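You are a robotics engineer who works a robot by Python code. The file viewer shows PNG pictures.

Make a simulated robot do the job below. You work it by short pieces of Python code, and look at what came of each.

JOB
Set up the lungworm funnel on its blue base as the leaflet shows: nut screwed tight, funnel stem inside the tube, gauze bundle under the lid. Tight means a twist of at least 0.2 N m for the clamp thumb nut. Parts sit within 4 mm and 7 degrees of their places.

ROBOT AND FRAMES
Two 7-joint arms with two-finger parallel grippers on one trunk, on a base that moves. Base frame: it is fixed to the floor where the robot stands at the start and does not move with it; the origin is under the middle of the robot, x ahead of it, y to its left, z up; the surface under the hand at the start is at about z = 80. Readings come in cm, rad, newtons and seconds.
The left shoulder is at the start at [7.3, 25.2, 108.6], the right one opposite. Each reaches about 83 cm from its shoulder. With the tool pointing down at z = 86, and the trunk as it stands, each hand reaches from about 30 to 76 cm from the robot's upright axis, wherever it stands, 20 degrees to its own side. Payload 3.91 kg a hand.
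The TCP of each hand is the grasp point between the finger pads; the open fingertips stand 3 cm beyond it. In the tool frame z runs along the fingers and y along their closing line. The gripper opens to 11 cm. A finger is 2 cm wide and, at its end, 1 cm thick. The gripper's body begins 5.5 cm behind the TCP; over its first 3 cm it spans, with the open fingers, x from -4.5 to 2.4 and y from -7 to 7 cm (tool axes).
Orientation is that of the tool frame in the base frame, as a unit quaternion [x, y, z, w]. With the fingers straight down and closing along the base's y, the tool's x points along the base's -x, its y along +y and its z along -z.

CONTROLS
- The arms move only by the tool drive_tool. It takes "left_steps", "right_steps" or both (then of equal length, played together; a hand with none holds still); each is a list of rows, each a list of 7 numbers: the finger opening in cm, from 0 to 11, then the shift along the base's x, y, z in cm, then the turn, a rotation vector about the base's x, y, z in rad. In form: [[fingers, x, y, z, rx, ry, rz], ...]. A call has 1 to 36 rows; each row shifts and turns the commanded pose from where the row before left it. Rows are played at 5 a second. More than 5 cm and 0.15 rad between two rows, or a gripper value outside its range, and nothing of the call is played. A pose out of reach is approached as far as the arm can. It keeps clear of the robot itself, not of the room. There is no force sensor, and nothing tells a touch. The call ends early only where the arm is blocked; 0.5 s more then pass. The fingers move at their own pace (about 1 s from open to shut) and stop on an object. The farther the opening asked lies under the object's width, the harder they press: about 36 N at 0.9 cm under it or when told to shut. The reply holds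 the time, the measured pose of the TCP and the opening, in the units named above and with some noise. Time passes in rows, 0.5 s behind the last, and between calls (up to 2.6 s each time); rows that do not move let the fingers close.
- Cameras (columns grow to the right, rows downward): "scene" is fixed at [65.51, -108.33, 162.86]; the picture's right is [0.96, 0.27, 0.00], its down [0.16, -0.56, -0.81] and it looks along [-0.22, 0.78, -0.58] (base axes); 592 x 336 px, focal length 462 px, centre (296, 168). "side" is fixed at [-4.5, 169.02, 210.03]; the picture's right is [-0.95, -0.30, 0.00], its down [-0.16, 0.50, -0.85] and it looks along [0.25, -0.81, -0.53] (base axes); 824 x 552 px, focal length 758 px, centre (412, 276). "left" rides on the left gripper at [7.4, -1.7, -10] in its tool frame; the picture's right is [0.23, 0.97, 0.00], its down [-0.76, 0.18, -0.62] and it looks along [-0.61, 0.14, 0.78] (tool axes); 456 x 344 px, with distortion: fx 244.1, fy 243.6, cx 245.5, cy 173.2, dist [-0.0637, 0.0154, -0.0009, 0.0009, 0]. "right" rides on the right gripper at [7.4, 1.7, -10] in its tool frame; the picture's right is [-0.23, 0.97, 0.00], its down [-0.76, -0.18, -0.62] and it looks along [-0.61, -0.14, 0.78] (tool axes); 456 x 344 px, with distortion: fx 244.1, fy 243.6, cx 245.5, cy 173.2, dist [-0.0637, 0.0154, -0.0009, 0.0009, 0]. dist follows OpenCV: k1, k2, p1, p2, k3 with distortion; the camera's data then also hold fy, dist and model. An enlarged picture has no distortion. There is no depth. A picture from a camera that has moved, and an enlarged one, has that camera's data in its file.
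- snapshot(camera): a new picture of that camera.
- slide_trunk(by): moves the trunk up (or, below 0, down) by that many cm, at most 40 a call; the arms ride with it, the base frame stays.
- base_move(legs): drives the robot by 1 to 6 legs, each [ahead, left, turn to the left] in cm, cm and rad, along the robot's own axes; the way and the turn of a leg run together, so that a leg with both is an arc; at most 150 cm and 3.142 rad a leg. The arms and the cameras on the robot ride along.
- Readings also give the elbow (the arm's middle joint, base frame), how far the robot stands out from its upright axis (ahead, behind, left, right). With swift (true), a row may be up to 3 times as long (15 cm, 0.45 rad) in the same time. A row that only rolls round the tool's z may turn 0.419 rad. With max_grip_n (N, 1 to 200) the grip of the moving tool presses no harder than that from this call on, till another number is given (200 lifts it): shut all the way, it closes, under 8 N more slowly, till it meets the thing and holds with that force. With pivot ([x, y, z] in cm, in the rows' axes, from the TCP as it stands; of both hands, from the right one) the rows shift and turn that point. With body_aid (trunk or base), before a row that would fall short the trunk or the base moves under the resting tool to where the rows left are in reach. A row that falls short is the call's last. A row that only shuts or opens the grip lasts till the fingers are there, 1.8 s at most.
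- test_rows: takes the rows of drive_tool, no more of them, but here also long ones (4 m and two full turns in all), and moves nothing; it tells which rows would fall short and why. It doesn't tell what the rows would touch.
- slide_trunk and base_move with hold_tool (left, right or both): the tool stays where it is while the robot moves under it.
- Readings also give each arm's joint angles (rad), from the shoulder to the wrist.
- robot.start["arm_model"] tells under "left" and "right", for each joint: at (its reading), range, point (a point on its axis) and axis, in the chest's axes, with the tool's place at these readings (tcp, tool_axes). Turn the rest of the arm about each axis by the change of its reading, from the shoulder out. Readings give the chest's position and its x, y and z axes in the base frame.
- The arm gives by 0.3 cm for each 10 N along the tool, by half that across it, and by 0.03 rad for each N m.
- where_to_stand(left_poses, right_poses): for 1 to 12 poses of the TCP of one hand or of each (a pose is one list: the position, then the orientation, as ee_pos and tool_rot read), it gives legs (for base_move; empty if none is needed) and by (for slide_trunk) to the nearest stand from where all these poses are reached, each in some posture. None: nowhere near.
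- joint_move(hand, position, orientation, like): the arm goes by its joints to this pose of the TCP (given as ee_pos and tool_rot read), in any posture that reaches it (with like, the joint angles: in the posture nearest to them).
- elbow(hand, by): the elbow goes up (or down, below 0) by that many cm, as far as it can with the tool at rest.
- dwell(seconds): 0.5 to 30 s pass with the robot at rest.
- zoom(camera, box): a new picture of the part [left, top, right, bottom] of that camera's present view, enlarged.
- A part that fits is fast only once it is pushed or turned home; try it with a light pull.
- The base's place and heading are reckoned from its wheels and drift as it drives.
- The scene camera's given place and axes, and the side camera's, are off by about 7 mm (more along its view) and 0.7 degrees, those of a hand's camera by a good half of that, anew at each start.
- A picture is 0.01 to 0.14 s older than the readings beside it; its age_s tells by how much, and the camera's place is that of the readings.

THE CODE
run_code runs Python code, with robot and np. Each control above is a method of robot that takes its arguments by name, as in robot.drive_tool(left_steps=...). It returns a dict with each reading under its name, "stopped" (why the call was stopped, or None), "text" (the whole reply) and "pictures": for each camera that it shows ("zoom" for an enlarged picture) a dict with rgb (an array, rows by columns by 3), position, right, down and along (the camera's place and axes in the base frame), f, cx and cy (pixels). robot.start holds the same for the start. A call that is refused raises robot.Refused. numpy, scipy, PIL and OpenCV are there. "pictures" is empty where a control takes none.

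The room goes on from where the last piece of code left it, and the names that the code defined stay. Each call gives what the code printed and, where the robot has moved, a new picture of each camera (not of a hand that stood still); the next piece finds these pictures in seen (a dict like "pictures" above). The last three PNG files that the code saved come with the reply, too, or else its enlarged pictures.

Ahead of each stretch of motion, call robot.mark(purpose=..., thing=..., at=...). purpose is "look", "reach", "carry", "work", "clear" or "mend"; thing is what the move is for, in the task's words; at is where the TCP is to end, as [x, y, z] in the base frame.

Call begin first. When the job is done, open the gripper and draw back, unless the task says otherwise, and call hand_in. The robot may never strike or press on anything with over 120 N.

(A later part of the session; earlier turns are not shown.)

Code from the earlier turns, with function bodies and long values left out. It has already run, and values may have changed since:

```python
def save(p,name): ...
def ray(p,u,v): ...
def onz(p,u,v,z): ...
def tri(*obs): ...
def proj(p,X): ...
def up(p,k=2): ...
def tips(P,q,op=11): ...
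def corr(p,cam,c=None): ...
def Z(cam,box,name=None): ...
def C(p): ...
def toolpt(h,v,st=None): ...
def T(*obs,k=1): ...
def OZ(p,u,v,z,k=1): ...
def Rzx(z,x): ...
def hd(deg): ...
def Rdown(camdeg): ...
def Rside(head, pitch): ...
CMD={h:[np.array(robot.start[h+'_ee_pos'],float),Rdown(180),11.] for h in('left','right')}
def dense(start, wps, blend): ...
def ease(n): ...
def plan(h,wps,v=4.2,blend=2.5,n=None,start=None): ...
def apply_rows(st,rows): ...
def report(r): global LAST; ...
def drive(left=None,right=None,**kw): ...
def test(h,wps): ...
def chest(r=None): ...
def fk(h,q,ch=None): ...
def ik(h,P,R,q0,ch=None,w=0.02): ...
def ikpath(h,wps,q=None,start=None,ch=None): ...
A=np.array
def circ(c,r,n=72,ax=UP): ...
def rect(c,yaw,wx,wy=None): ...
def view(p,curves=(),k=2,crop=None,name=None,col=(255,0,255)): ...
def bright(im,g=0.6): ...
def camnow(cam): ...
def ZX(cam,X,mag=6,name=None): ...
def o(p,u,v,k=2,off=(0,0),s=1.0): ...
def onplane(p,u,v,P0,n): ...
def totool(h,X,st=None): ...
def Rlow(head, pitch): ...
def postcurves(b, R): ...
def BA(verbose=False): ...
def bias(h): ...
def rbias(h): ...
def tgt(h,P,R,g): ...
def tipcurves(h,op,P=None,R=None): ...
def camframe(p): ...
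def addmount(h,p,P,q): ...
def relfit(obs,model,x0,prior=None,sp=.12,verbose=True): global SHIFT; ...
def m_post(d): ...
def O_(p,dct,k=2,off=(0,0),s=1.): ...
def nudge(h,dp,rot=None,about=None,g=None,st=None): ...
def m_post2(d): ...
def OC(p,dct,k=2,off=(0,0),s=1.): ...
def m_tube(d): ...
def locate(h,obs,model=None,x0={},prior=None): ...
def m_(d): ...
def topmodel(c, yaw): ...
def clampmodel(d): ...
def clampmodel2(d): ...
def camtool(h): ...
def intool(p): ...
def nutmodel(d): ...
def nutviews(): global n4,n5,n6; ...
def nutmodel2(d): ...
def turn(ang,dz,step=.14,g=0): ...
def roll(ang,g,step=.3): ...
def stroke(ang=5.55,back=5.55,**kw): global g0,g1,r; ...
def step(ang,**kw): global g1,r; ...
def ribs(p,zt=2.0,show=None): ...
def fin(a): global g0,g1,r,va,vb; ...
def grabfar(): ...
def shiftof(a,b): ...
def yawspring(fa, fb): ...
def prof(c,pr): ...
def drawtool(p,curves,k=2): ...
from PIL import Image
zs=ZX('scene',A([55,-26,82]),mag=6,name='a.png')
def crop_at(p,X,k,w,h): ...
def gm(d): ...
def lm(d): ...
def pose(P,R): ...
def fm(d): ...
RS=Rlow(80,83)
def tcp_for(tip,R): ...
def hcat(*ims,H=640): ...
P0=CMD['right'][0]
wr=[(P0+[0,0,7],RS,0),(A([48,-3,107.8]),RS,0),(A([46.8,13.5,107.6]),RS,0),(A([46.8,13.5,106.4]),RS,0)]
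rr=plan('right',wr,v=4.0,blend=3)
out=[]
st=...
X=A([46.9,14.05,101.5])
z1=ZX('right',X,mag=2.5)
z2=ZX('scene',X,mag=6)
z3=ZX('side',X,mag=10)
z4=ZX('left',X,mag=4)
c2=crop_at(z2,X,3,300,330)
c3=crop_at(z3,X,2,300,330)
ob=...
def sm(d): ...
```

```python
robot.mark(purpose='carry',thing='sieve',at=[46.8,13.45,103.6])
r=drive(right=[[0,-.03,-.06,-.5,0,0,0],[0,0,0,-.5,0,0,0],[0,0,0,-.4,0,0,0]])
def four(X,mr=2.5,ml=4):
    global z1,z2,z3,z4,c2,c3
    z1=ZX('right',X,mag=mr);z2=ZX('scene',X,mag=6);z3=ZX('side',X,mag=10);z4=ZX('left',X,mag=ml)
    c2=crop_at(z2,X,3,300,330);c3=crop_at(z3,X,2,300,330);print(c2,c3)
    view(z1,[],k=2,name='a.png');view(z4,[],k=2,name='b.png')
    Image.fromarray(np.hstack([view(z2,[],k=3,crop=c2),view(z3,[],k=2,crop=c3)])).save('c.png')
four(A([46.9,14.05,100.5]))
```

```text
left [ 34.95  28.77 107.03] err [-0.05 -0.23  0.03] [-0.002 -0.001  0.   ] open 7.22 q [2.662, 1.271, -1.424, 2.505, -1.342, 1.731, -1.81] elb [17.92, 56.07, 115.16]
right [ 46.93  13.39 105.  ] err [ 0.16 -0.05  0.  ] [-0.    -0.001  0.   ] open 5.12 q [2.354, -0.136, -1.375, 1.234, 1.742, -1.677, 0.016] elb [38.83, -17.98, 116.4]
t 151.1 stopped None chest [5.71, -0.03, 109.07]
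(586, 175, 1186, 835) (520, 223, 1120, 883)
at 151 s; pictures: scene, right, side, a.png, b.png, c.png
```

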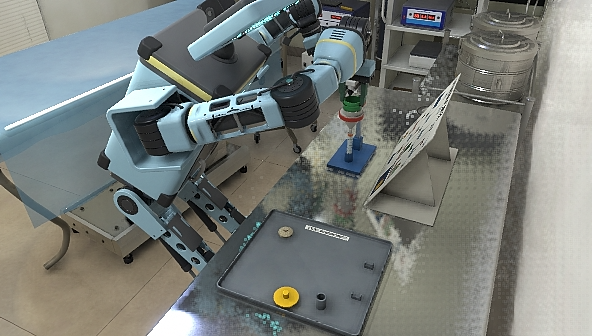

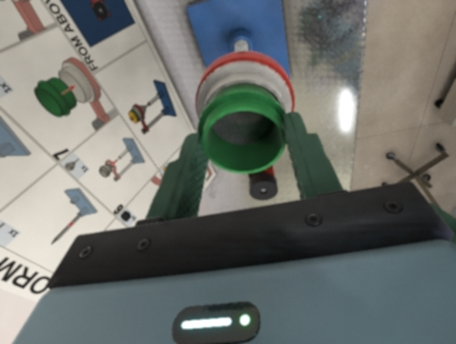

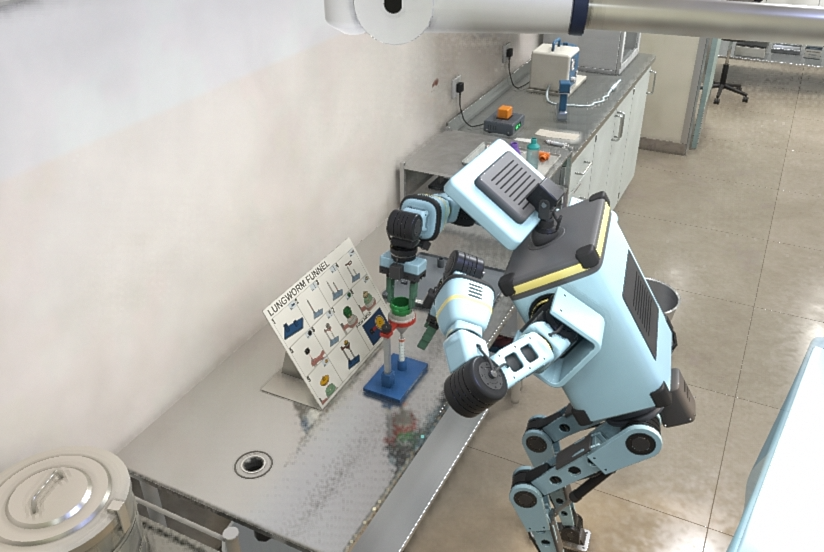

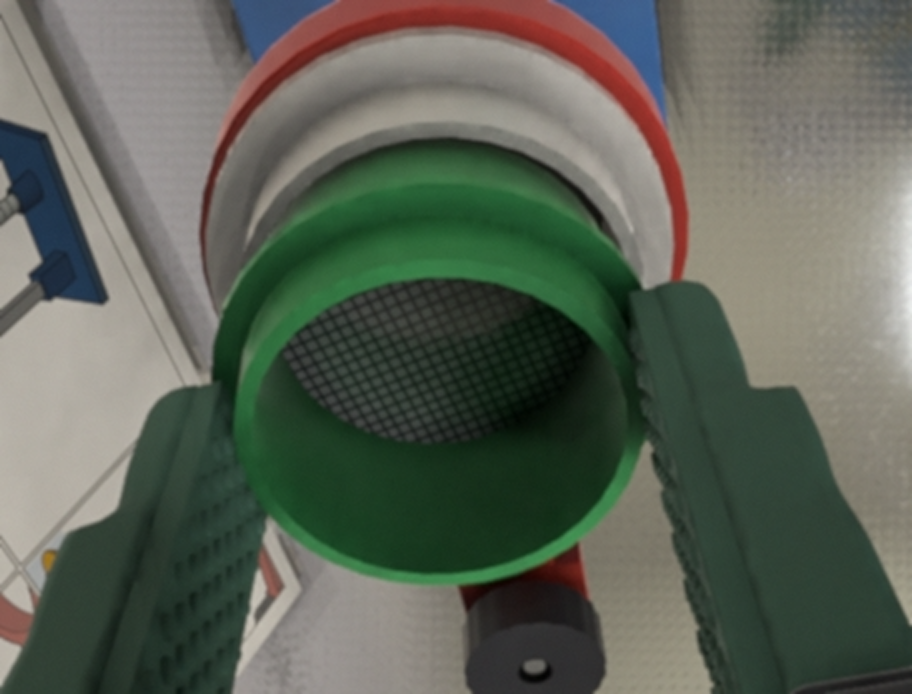

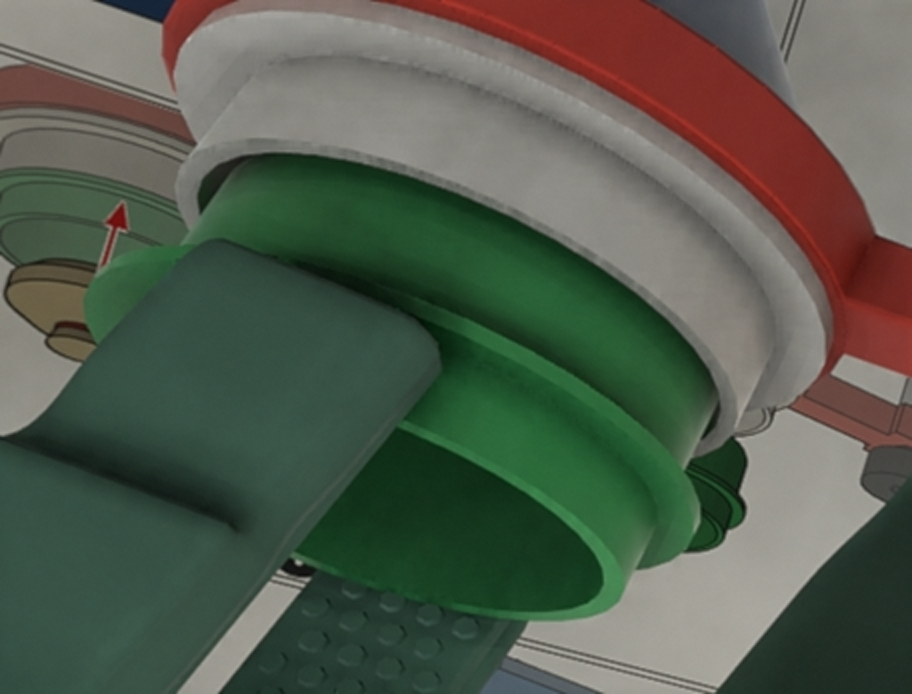

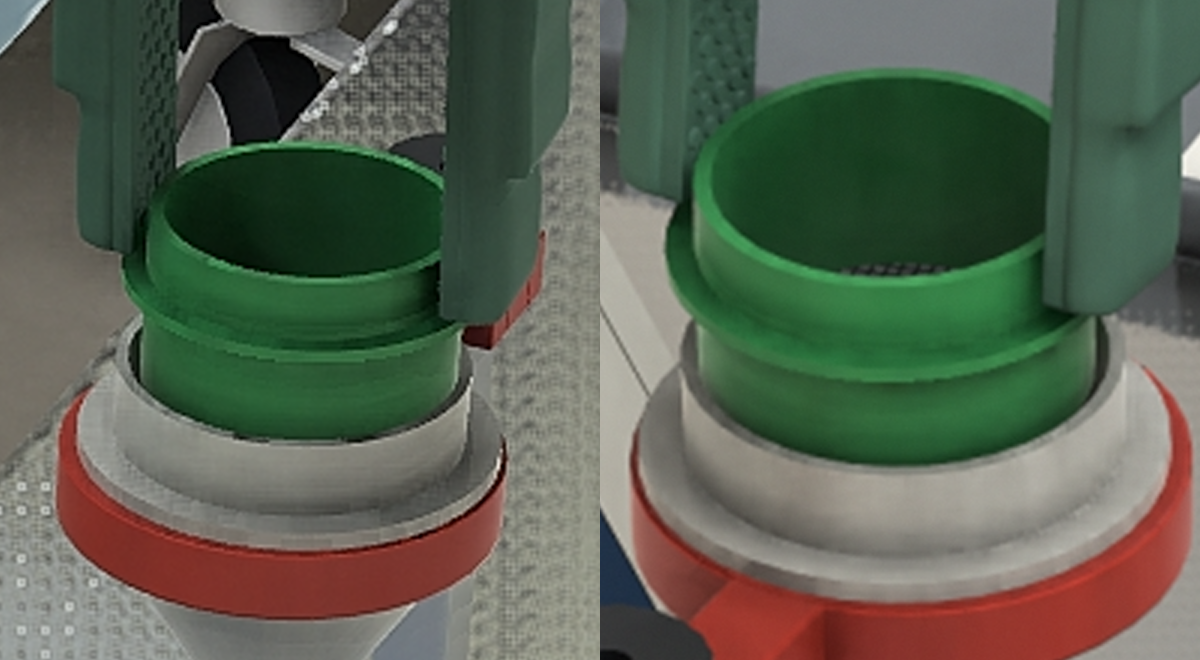

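```python
r=drive(right=[[0,-.08,0,-.5,0,0,0],[0,0,0,-.5,0,0,0],[0,0,0,-.3,0,0,0],[0,0,0,-.2,0,0,0]])
four(A([46.9,14.05,100.0]))
```

```text
left [ 34.95  28.76 107.03] err [-0.05 -0.24  0.03] [-0.002 -0.001 -0.002] open 7.22 q [2.662, 1.269, -1.424, 2.505, -1.342, 1.731, -1.81] elb [17.92, 56.07, 115.16]
right [ 46.82  13.66 103.47] err [ 0.13  0.22 -0.03] [-0.    -0.001  0.   ] open 5.12 q [2.328, -0.133, -1.389, 1.255, 1.723, -1.656, 0.026] elb [39.11, -17.99, 115.41]
t 152.4 stopped None chest [5.7, -0.03, 109.07]
(584, 166, 1184, 826) (521, 215, 1121, 875)
at 152 s; pictures: scene, right, side, a.png, b.png, c.png
```

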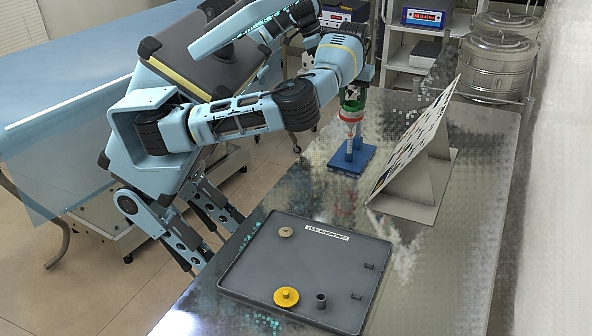

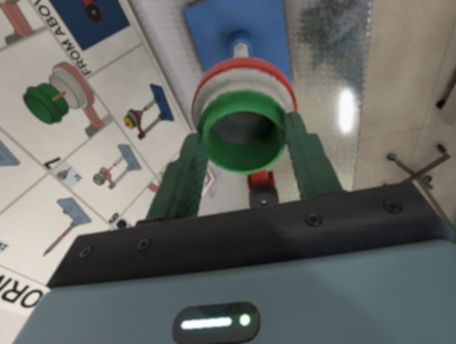

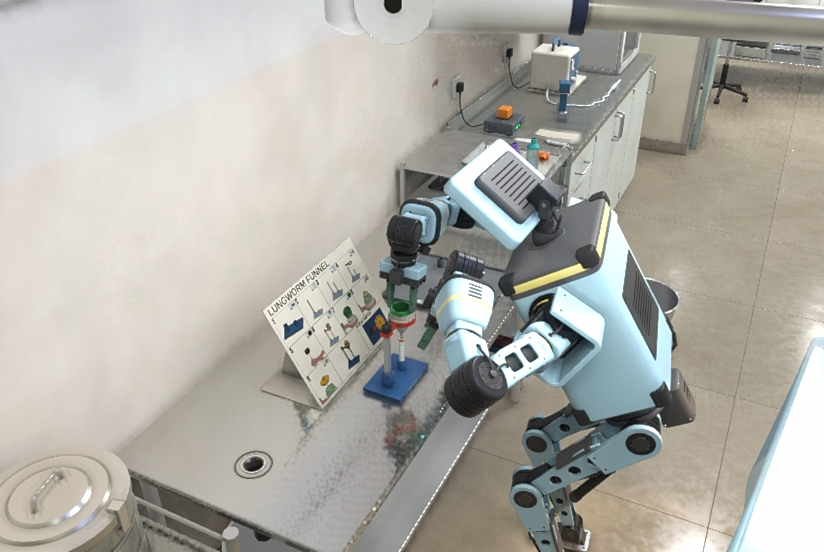

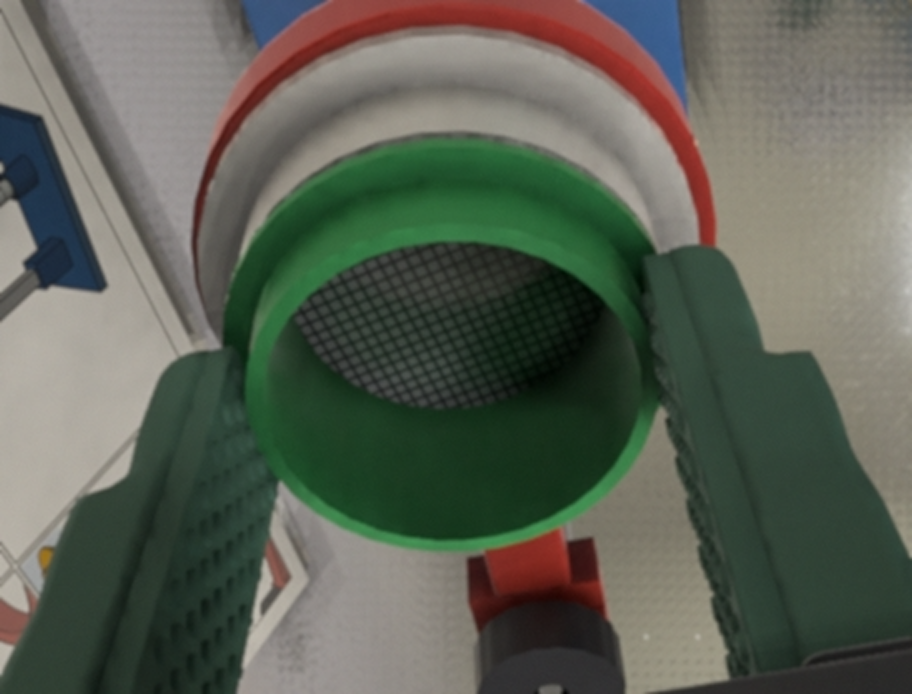

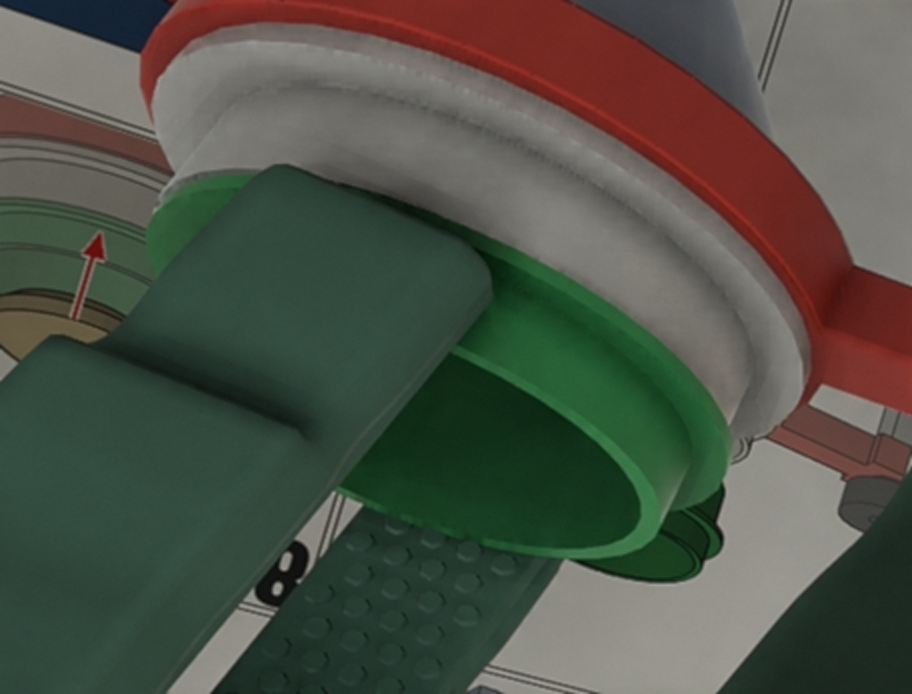

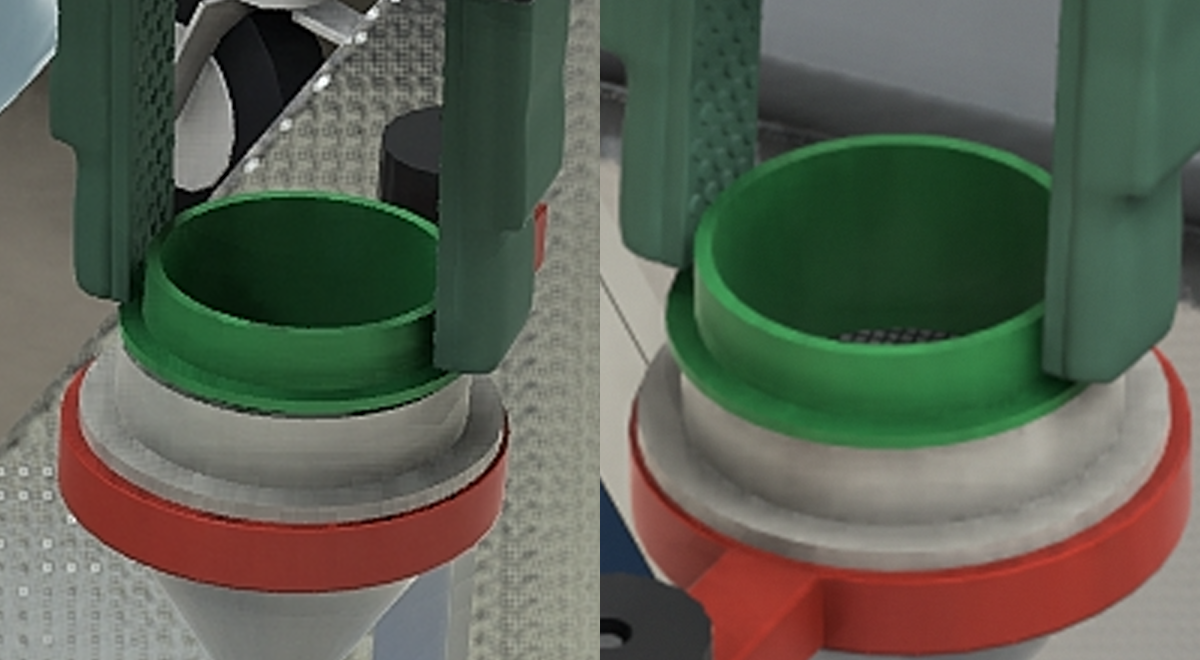

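```python
GZ=A([37.455,-23.03,82.28]);P0=CMD['right'][0]
wr=[(P0+[0,0,3.6],RS,6.4),(A([45,2,107]),RS,5),(tcp_for(GZ+[0,0,8],RS),RS,3),(tcp_for(GZ+[0,0,1.2],RS),RS,3)]
rr=plan('right',wr,v=4.0,blend=2.)
st=CMD['right'];out=[]
for r_ in rr: st=apply_rows(st,[r_]);out.append(st[0].round(1).tolist()+[round(st[2],1)])
print(out)
t=robot.test_rows(right_steps=rr)['text'];print(t)
if t.startswith('every'):
    robot.mark(purpose='clear',thing='sieve',at=list(map(float,wr[0][0].round(1))))
    drive(right=[[6.4,0,0,0,0,0,0]])
    rr=plan('right',wr,v=4.0,blend=2.)
    robot.mark(purpose='reach',thing='gauze bundle',at=list(map(float,wr[-1][0].round(1))))
    r=drive(right=rr)
```

```text
[[46.7, 13.4, 104.5, 1.8], [46.7, 13.2, 106.3, 5.3], [46.3, 11.1, 107.1, 6.1], [45.8, 7.1, 107.0, 5.6], [45.2, 3.2, 107.0, 5.1], [44.3, -0.4, 105.7, 4.8], [43.3, -3.7, 103.9, 4.5], [42.3, -7.1, 102.1, 4.3], [41.2, -10.5, 100.2, 4.0], [40.2, -13.9, 98.4, 3.7], [39.2, -17.3, 96.5, 3.5], [38.2, -20.7, 94.7, 3.2], [37.4, -23.3, 92.3, 3.0], [37.4, -23.4, 89.4, 3.0], [37.4, -23.4, 87.5, 3.0], [37.4, -23.4, 86.5, 3.0]]
every row is in reach
left [ 34.95  28.76 107.03] err [-0.05 -0.24  0.03] [-0.002 -0.001  0.   ] open 7.22 q [2.662, 1.269, -1.424, 2.505, -1.342, 1.731, -1.81] elb [17.92, 56.07, 115.16]
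right [ 46.82  13.67 103.47] err [ 0.13  0.23 -0.03] [-0.    -0.001  0.   ] open 6.42 q [2.328, -0.133, -1.389, 1.255, 1.723, -1.656, 0.026] elb [39.11, -17.99, 115.41]
t 152.9 stopped None chest [5.7, -0.03, 109.07]
left [ 34.96  28.77 107.05] err [-0.04 -0.23  0.05] [-0.002 -0.001  0.   ] open 7.22 q [2.663, 1.269, -1.422, 2.505, -1.34, 1.731, -1.812] elb [17.92, 56.07, 115.16]
right [ 37.5  -23.49  86.46] err [ 0.11 -0.1   0.  ] [ 0.     0.002 -0.004] open 2.96 q [1.934, 1.122, -1.47, 2.37, 1.494, -1.463, -0.152] elb [24.03, -54.07, 105.43]
t 156.5 stopped None chest [5.72, -0.03, 109.03]
at 157 s; pictures: scene, right, side
```

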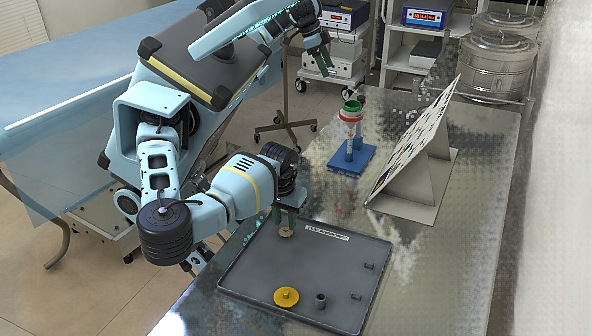

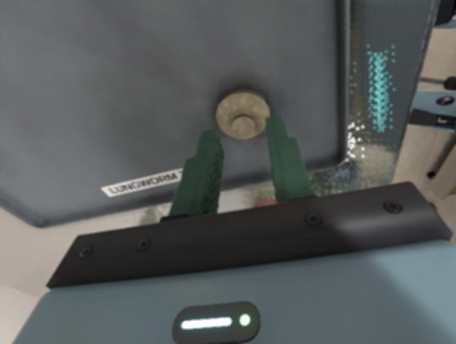

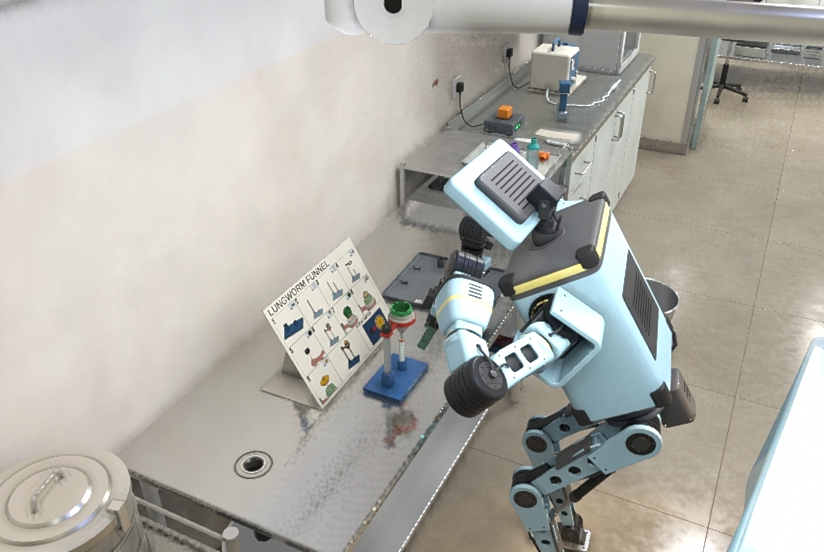

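```python
X=A([46.9,14.1,98])
zf=ZX('left',X,mag=3.3);zf2=ZX('side',X,mag=10);zf3=ZX('scene',X,mag=6)
Image.fromarray(hcat(view(zf,[],k=2)[::-1,::-1],view(zf2,[],k=1)[:,230:600],view(zf3,[],k=2)[:,400:790])).save('a.png')
z1=ZX('right',GZ+[0,0,.5],mag=4);z2=ZX('scene',GZ+[0,0,1],mag=6)
GP=[(82.28,.75),(81.18,1.9),(80.68,1.9)]
cv=prof(GZ,GP)+tipcurves('right',2.96)
view(z1,cv,k=2,name='b.png')
view(z2,cv,k=4,crop=crop_at(z2,GZ+[0,0,1],4,340,360),name='c.png');
```

```text
at 157 s; pictures: a.png, b.png, c.png
```

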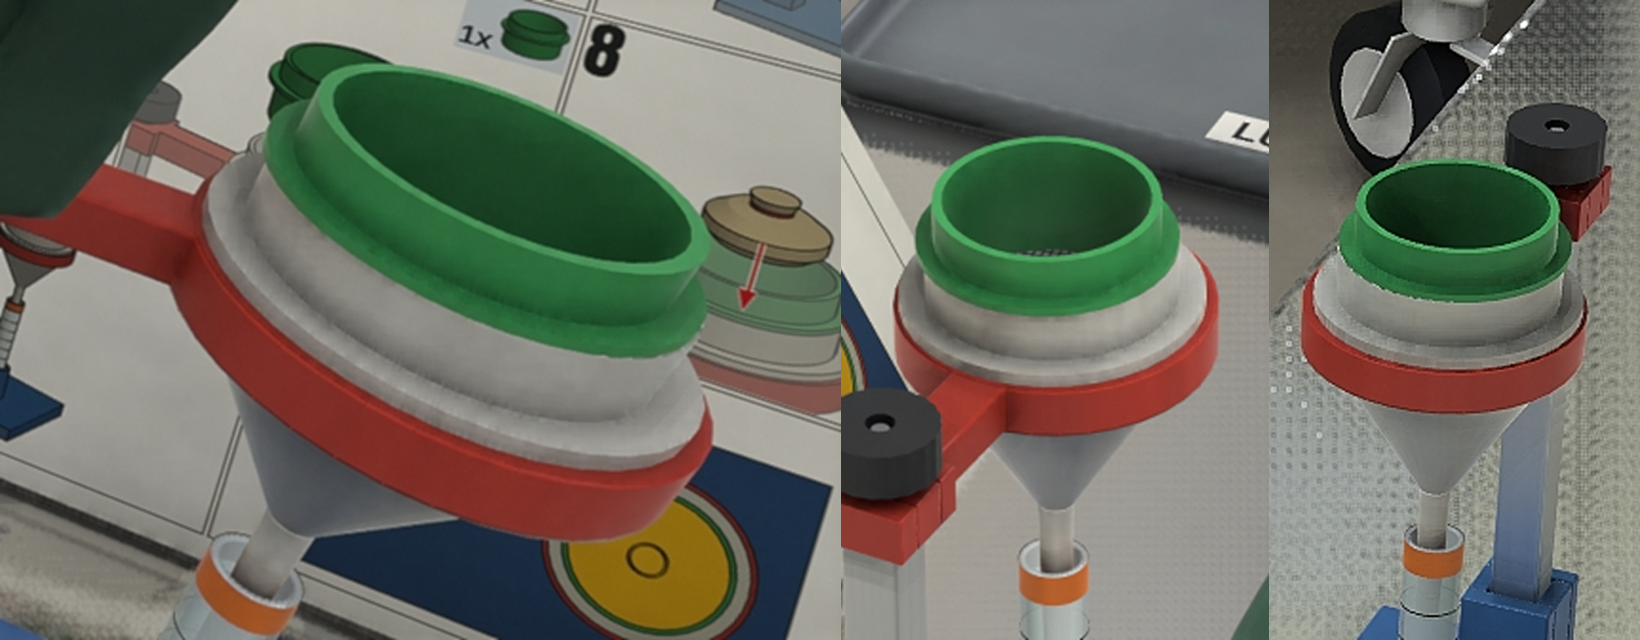

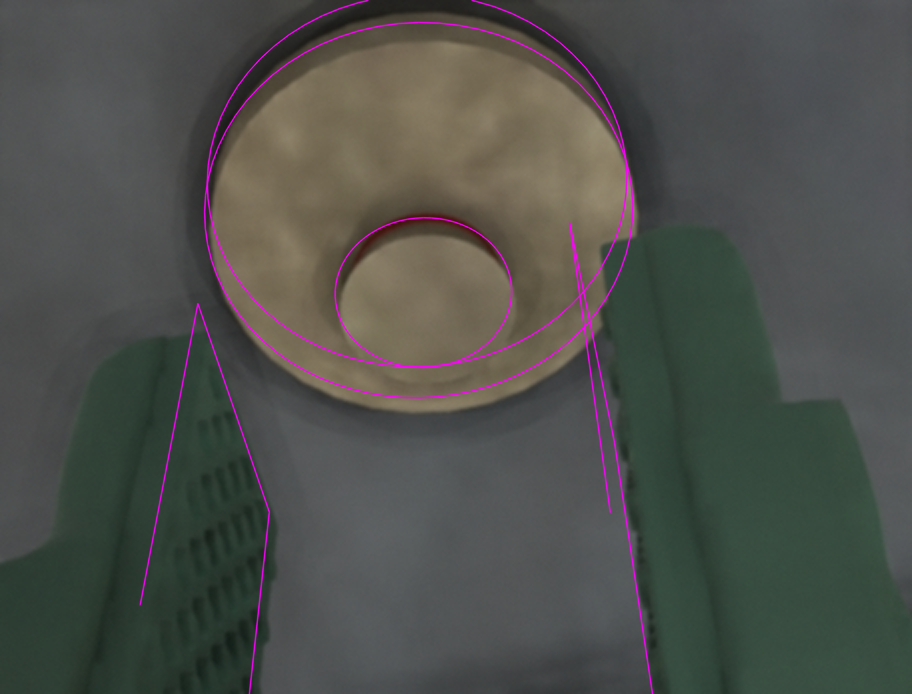

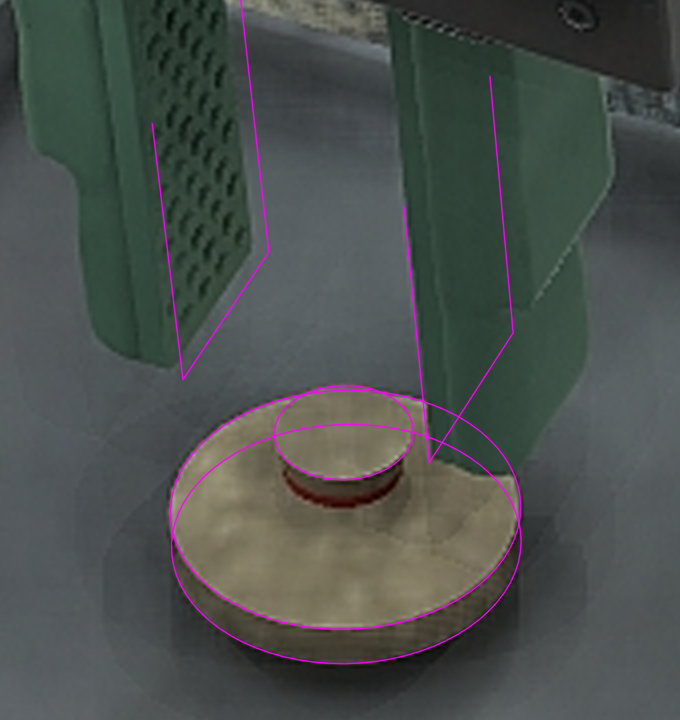

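```python
robot.mark(purpose='reach',thing='gauze bundle',at=[37.4,-23.35,84.75])
rows=plan('right',[nudge('right',[0,.05,-1.72],g=2.3)],v=.8)
r=drive(right=rows)
r=drive(right=[[0,0,0,0,0,0,0]],max_grip_n=14)
z1=ZX('right',GZ+[0,0,0],mag=4);z2=ZX('scene',GZ,mag=6)
cv=tipcurves('right',1.4)
view(z1,[],k=2,name='b.png')
view(z2,[],k=4,crop=crop_at(z2,GZ,4,340,360),name='c.png');
```

```text
left [ 34.93  28.77 107.04] err [-0.07 -0.23  0.04] [-0.002 -0.001  0.   ] open 7.22 q [2.662, 1.269, -1.424, 2.505, -1.34, 1.731, -1.812] elb [17.92, 56.07, 115.16]
right [ 37.3  -23.37  84.76] err [-0.09 -0.03  0.02] [ 0.     0.002 -0.004] open 2.39 q [1.895, 1.117, -1.491, 2.363, 1.44, -1.436, -0.152] elb [24.41, -53.85, 104.41]
t 158.0 stopped None chest [5.69, -0.03, 109.03]
left [ 34.9   28.78 107.03] err [-0.1  -0.22  0.03] [-0.002 -0.001 -0.002] open 7.22 q [2.662, 1.271, -1.422, 2.505, -1.34, 1.731, -1.812] elb [17.92, 56.07, 115.16]
right [ 37.4  -23.4   84.73] err [ 0.01 -0.06 -0.01] [-0.002 -0.002 -0.003] open 1.38 q [1.895, 1.117, -1.489, 2.365, 1.44, -1.438, -0.15] elb [24.41, -53.85, 104.41]
t 159.0 stopped None chest [5.69, -0.02, 109.03]
at 159 s; pictures: scene, right, side, b.png, c.png
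```

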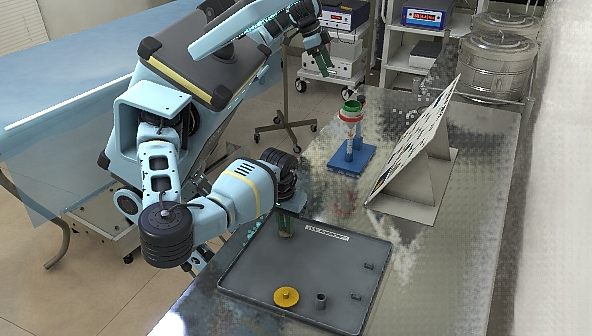

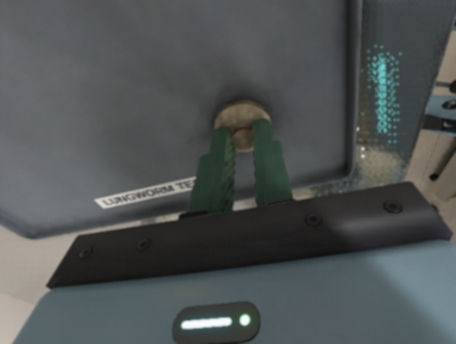

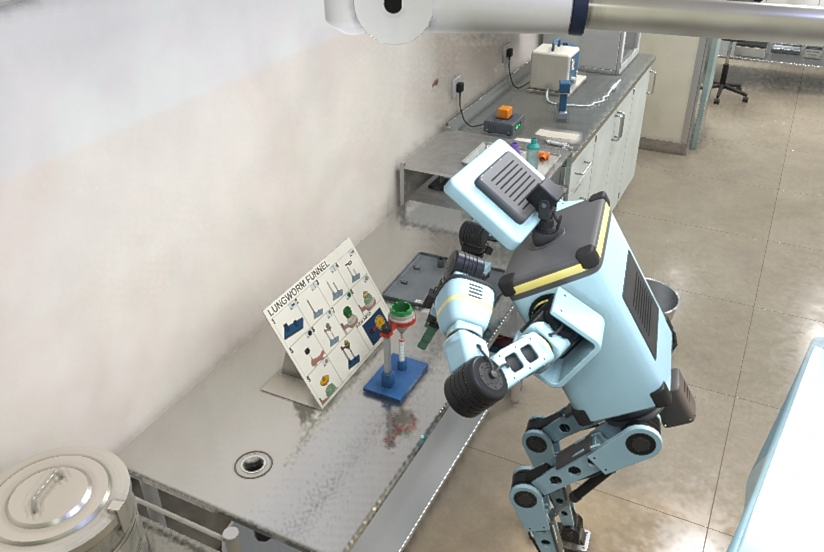

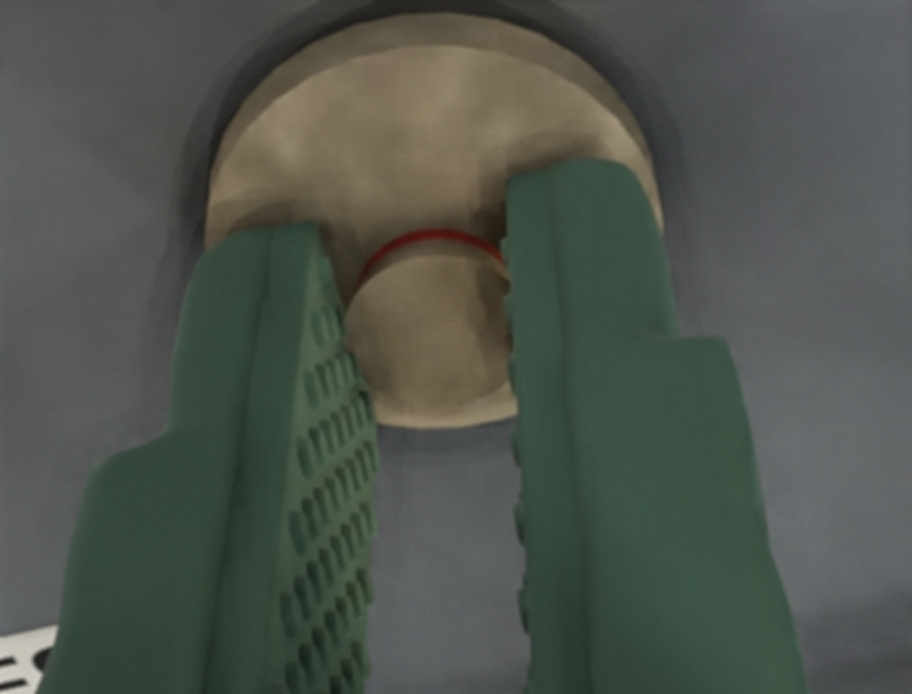

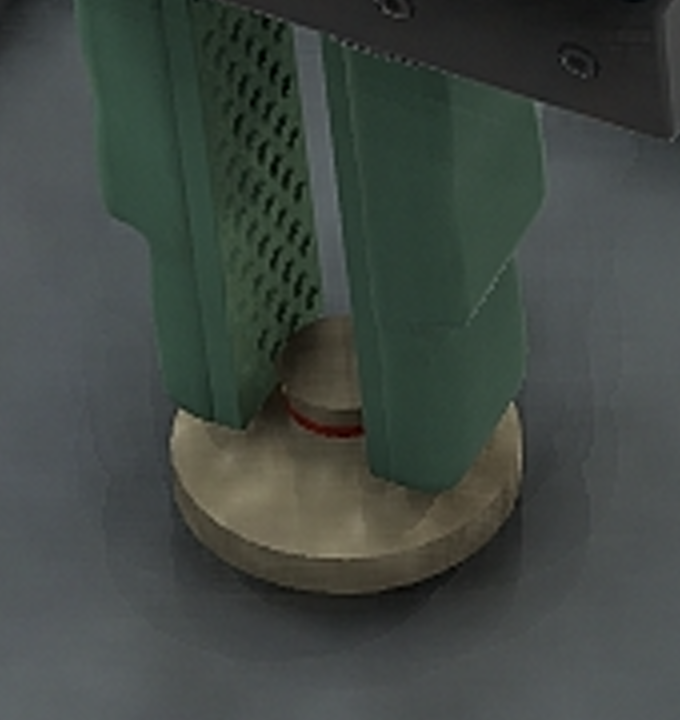

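```python
P0=CMD['right'][0]
wr=[(P0+[0,0,6],RS,0),(A([45,1,107.8]),RS,0),(A([46.75,13.55,107.7]),RS,0),(A([46.75,13.55,106.5]),RS,0)]
rr=plan('right',wr,v=4.0,blend=3)
t=robot.test_rows(right_steps=rr)['text'];print(t)
if t.startswith('every'):
    robot.mark(purpose='carry',thing='gauze bundle',at=[46.75,13.55,106.5])
    r=drive(right=rr)
    four(A([46.9,14.05,102.0]))
```

```text
every row is in reach
left [ 35.06  28.7  106.95] err [ 0.06 -0.3  -0.05] [ 0.    -0.001 -0.001] open 7.22 q [2.634, 1.278, -1.433, 2.519, -1.365, 1.717, -1.808] elb [17.85, 56.6, 115.42]
right [ 46.86  13.78 106.69] err [0.11 0.23 0.19] [-0.002 -0.002 -0.003] open 1.38 q [2.361, -0.15, -1.365, 1.204, 1.752, -1.691, 0.009] elb [38.42, -17.17, 117.79]
t 162.5 stopped None chest [5.53, 0.03, 109.8]
(592, 182, 1192, 842) (528, 226, 1128, 886)
at 163 s; pictures: scene, right, side, a.png, b.png, c.png
```

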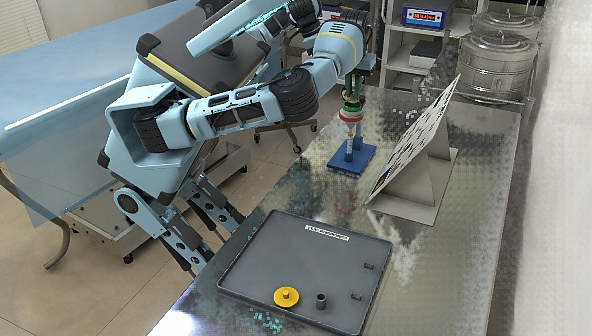

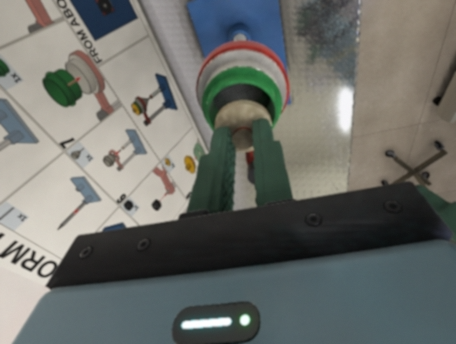

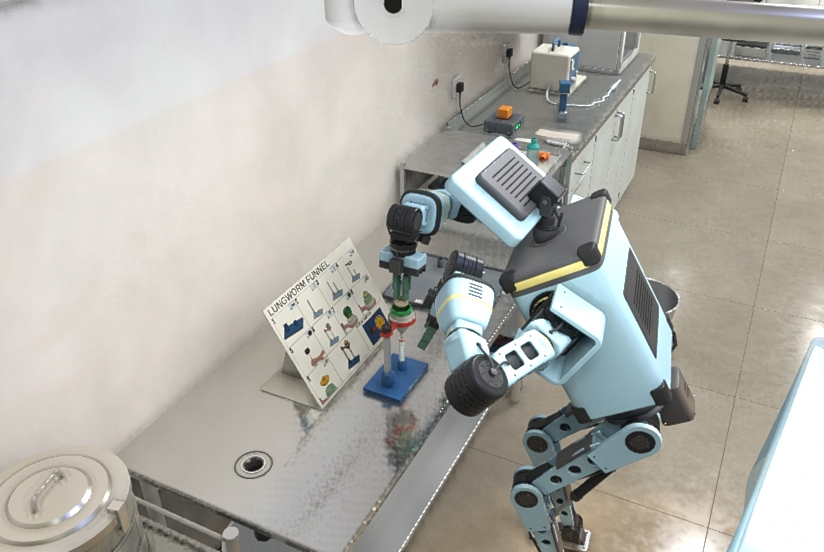

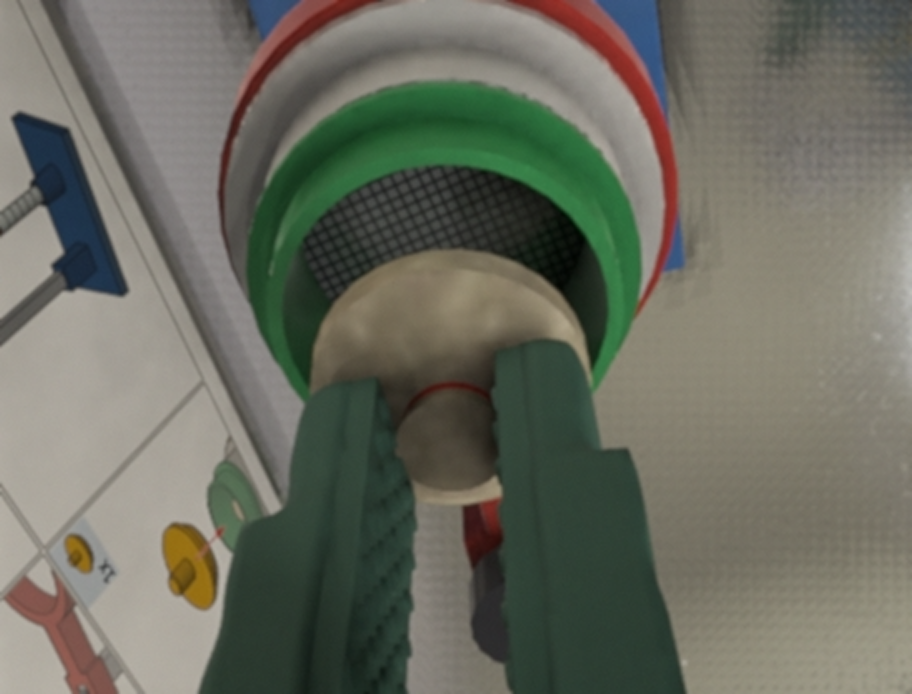

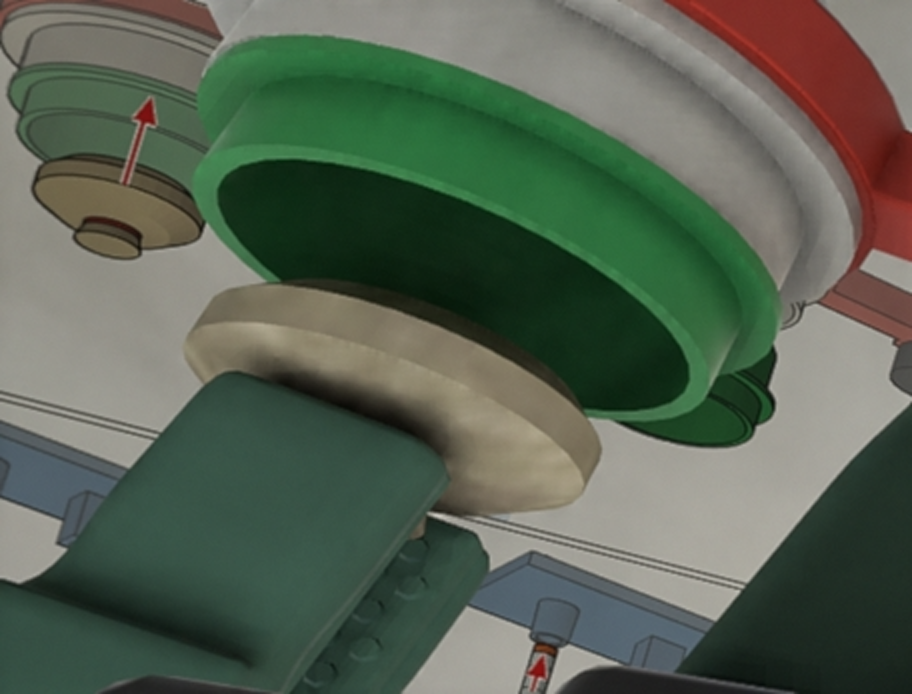

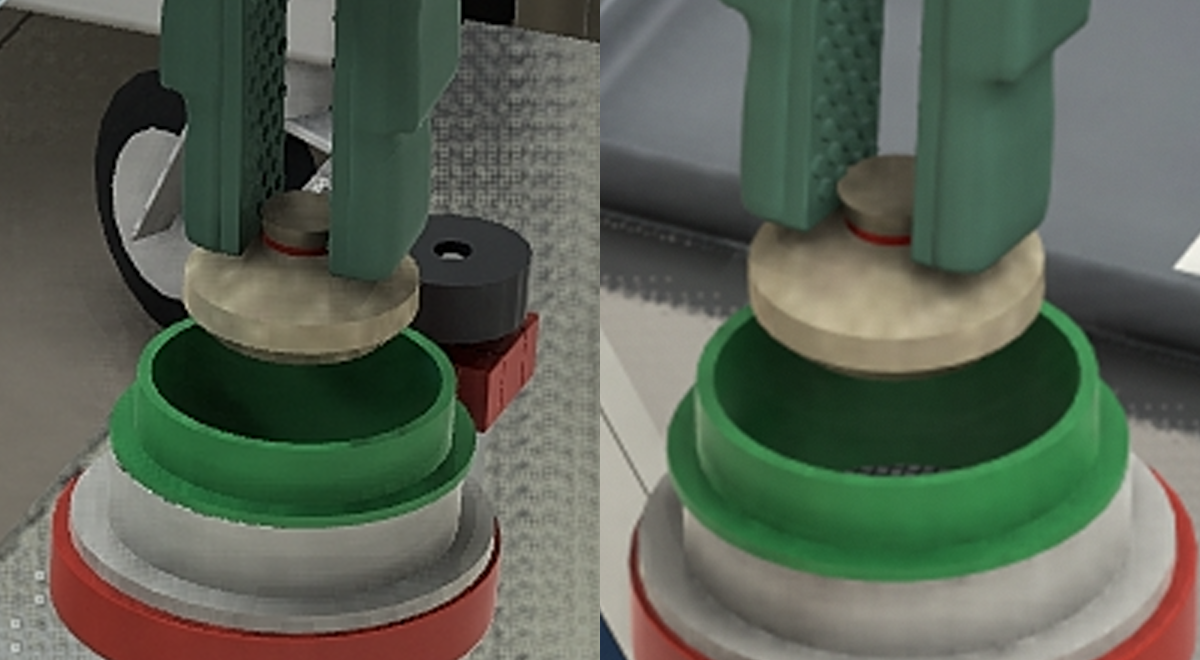

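```python
ob=OC(z1,{'si':[(282,315),(608,305),(445,165),(330,210),(560,208)],'gb':[(448,249),(360,278),(540,277)],'gs':[(448,269),(452,503)]},k=2,s=1.)
ob+=OC(z4,{'si':[(217,195),(290,159),(450,199),(600,276),(690,378),(640,410)],'so':[(193,185),(709,385)],'gs':[(186,345),(240,321),(400,356),(585,480)],'gb':[(260,283),(400,311),(601,445)]},k=2,s=1.2)
ob+=OC(z2,{'si':[(152,366),(442,380),(297,441)],'so':[(137,365),(457,382)],'gs':[(184,275),(420,283),(300,324)],'gb':[(300,351)]},k=3,off=c2[:2],s=.6)
ob+=OC(z3,{'si':[(714,372),(1080,360),(897,465)],'so':[(697,372),(1098,360)],'gs':[(749,266),(1045,258),(897,341)],'gb':[(897,373)]},k=2,off=(c3[0]-600,c3[1]),s=.9)
def gm2(d):
    Sc=A([d['sx'],d['sy'],101.4]);G_=Sc+[d['dx'],d['dy'],d['dz']];u=A([d['tx'],d['ty'],1]);u/=np.linalg.norm(u)
    return dict(si=circ(Sc,2.35,n=144),so=circ(Sc,2.585,n=144),gs=circ(G_+u*.9,1.9,n=144,ax=u),gb=circ(G_+u*.4,1.9,n=144,ax=u))
F=relfit(ob,gm2,dict(sx=46.87,sy=14.03,dx=0,dy=0,dz=.8,tx=0,ty=0),prior=dict(tx=.03,ty=.03))
# depth of the mesh below the sieve's top, from the first scene picture of the sieve on the tray
for zm in (80.3,80.45,80.6):
    uv=(proj(C(zs),circ([55.05,-22.71,zm],2.35))+.5)*3-.5-[660,100];print(zm,uv[:,1].min().round(1))
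```

```text
{'sx': (47.026, 0.064), 'sy': (14.023, 0.078), 'dx': (-0.033, 0.026), 'dy': (0.001, 0.023), 'dz': (0.863, 0.02), 'tx': (0.001, 0.016), 'ty': (0.028, 0.01)}
cam shifts {'left': [0.17, 0.02, -0.06], 'right': [0.01, 0.11, -0.06], 'scene': [-0.13, -0.1, -0.11], 'side': [-0.04, -0.03, 0.01]}
[('ri', 'si', [0.7]), ('ri', 'si', [0.2]), ('ri', 'si', [-0.8]), ('ri', 'si', [0.5]), ('ri', 'si', [0.3]), ('ri', 'gb', [0.1]), ('ri', 'gb', [0.2]), ('ri', 'gb', [1.0]), ('ri', 'gs', [-0.7]), ('ri', 'gs', [0.1]), ('le', 'si', [-0.0]), ('le', 'si', [-2.7]), ('le', 'si', [0.2]), ('le', 'si', [1.2]), ('le', 'si', [-1.3]), ('le', 'si', [0.3]), ('le', 'so', [1.5]), ('le', 'so', [-0.2]), ('le', 'gs', [2.0]), ('le', 'gs', [-0.6]), ('le', 'gs', [1.4]), ('le', 'gs', [1.6]), ('le', 'gb', [-0.6]), ('le', 'gb', [1.2]), ('le', 'gb', [1.9]), ('sc', 'si', [-0.1]), ('sc', 'si', [-0.2]), ('sc', 'si', [-0.5]), ('sc', 'so', [-0.3]), ('sc', 'so', [-0.4]), ('sc', 'gs', [-0.4]), ('sc', 'gs', [-0.1]), ('sc', 'gs', [-0.1]), ('sc', 'gb', [0.5]), ('si', 'si', [-0.5]), ('si', 'si', [-0.2]), ('si', 'si', [2.0]), ('si', 'so', [0.2]), ('si', 'so', [-0.1]), ('si', 'gs', [-0.2]), ('si', 'gs', [-0.3]), ('si', 'gs', [-1.0]), ('si', 'gb', [-0.9])]
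80.3 223.2
80.45 215.5
80.6 207.7
at 163 s; pictures: none, as the robot has not moved
```

```python
robot.mark(purpose='carry',thing='gauze bundle',at=[46.75,13.55,102.8])
r=drive(right=[[0,0,0,-.6,0,0,0],[0,0,0,-.9,0,0,0],[0,0,0,-.9,0,0,0],[0,0,0,-.6,0,0,0],[0,0,0,-.4,0,0,0],[0,0,0,-.25,0,0,0]])
four(A([46.9,14.05,100.5]))
```

```text
left [ 35.04  28.71 106.99] err [ 0.04 -0.29 -0.01] [-0.002 -0.001  0.   ] open 7.22 q [2.634, 1.278, -1.433, 2.519, -1.365, 1.717, -1.808] elb [17.82, 56.44, 115.63]
right [ 46.79  13.58 102.88] err [0.04 0.03 0.03] [-0.002 -0.002 -0.003] open 1.38 q [2.293, -0.126, -1.4, 1.279, 1.703, -1.642, 0.038] elb [39.33, -18.17, 115.38]
t 164.0 stopped None chest [5.5, 0.04, 109.8]
(586, 175, 1186, 835) (520, 223, 1120, 883)
at 164 s; pictures: scene, right, side, a.png, b.png, c.png
```

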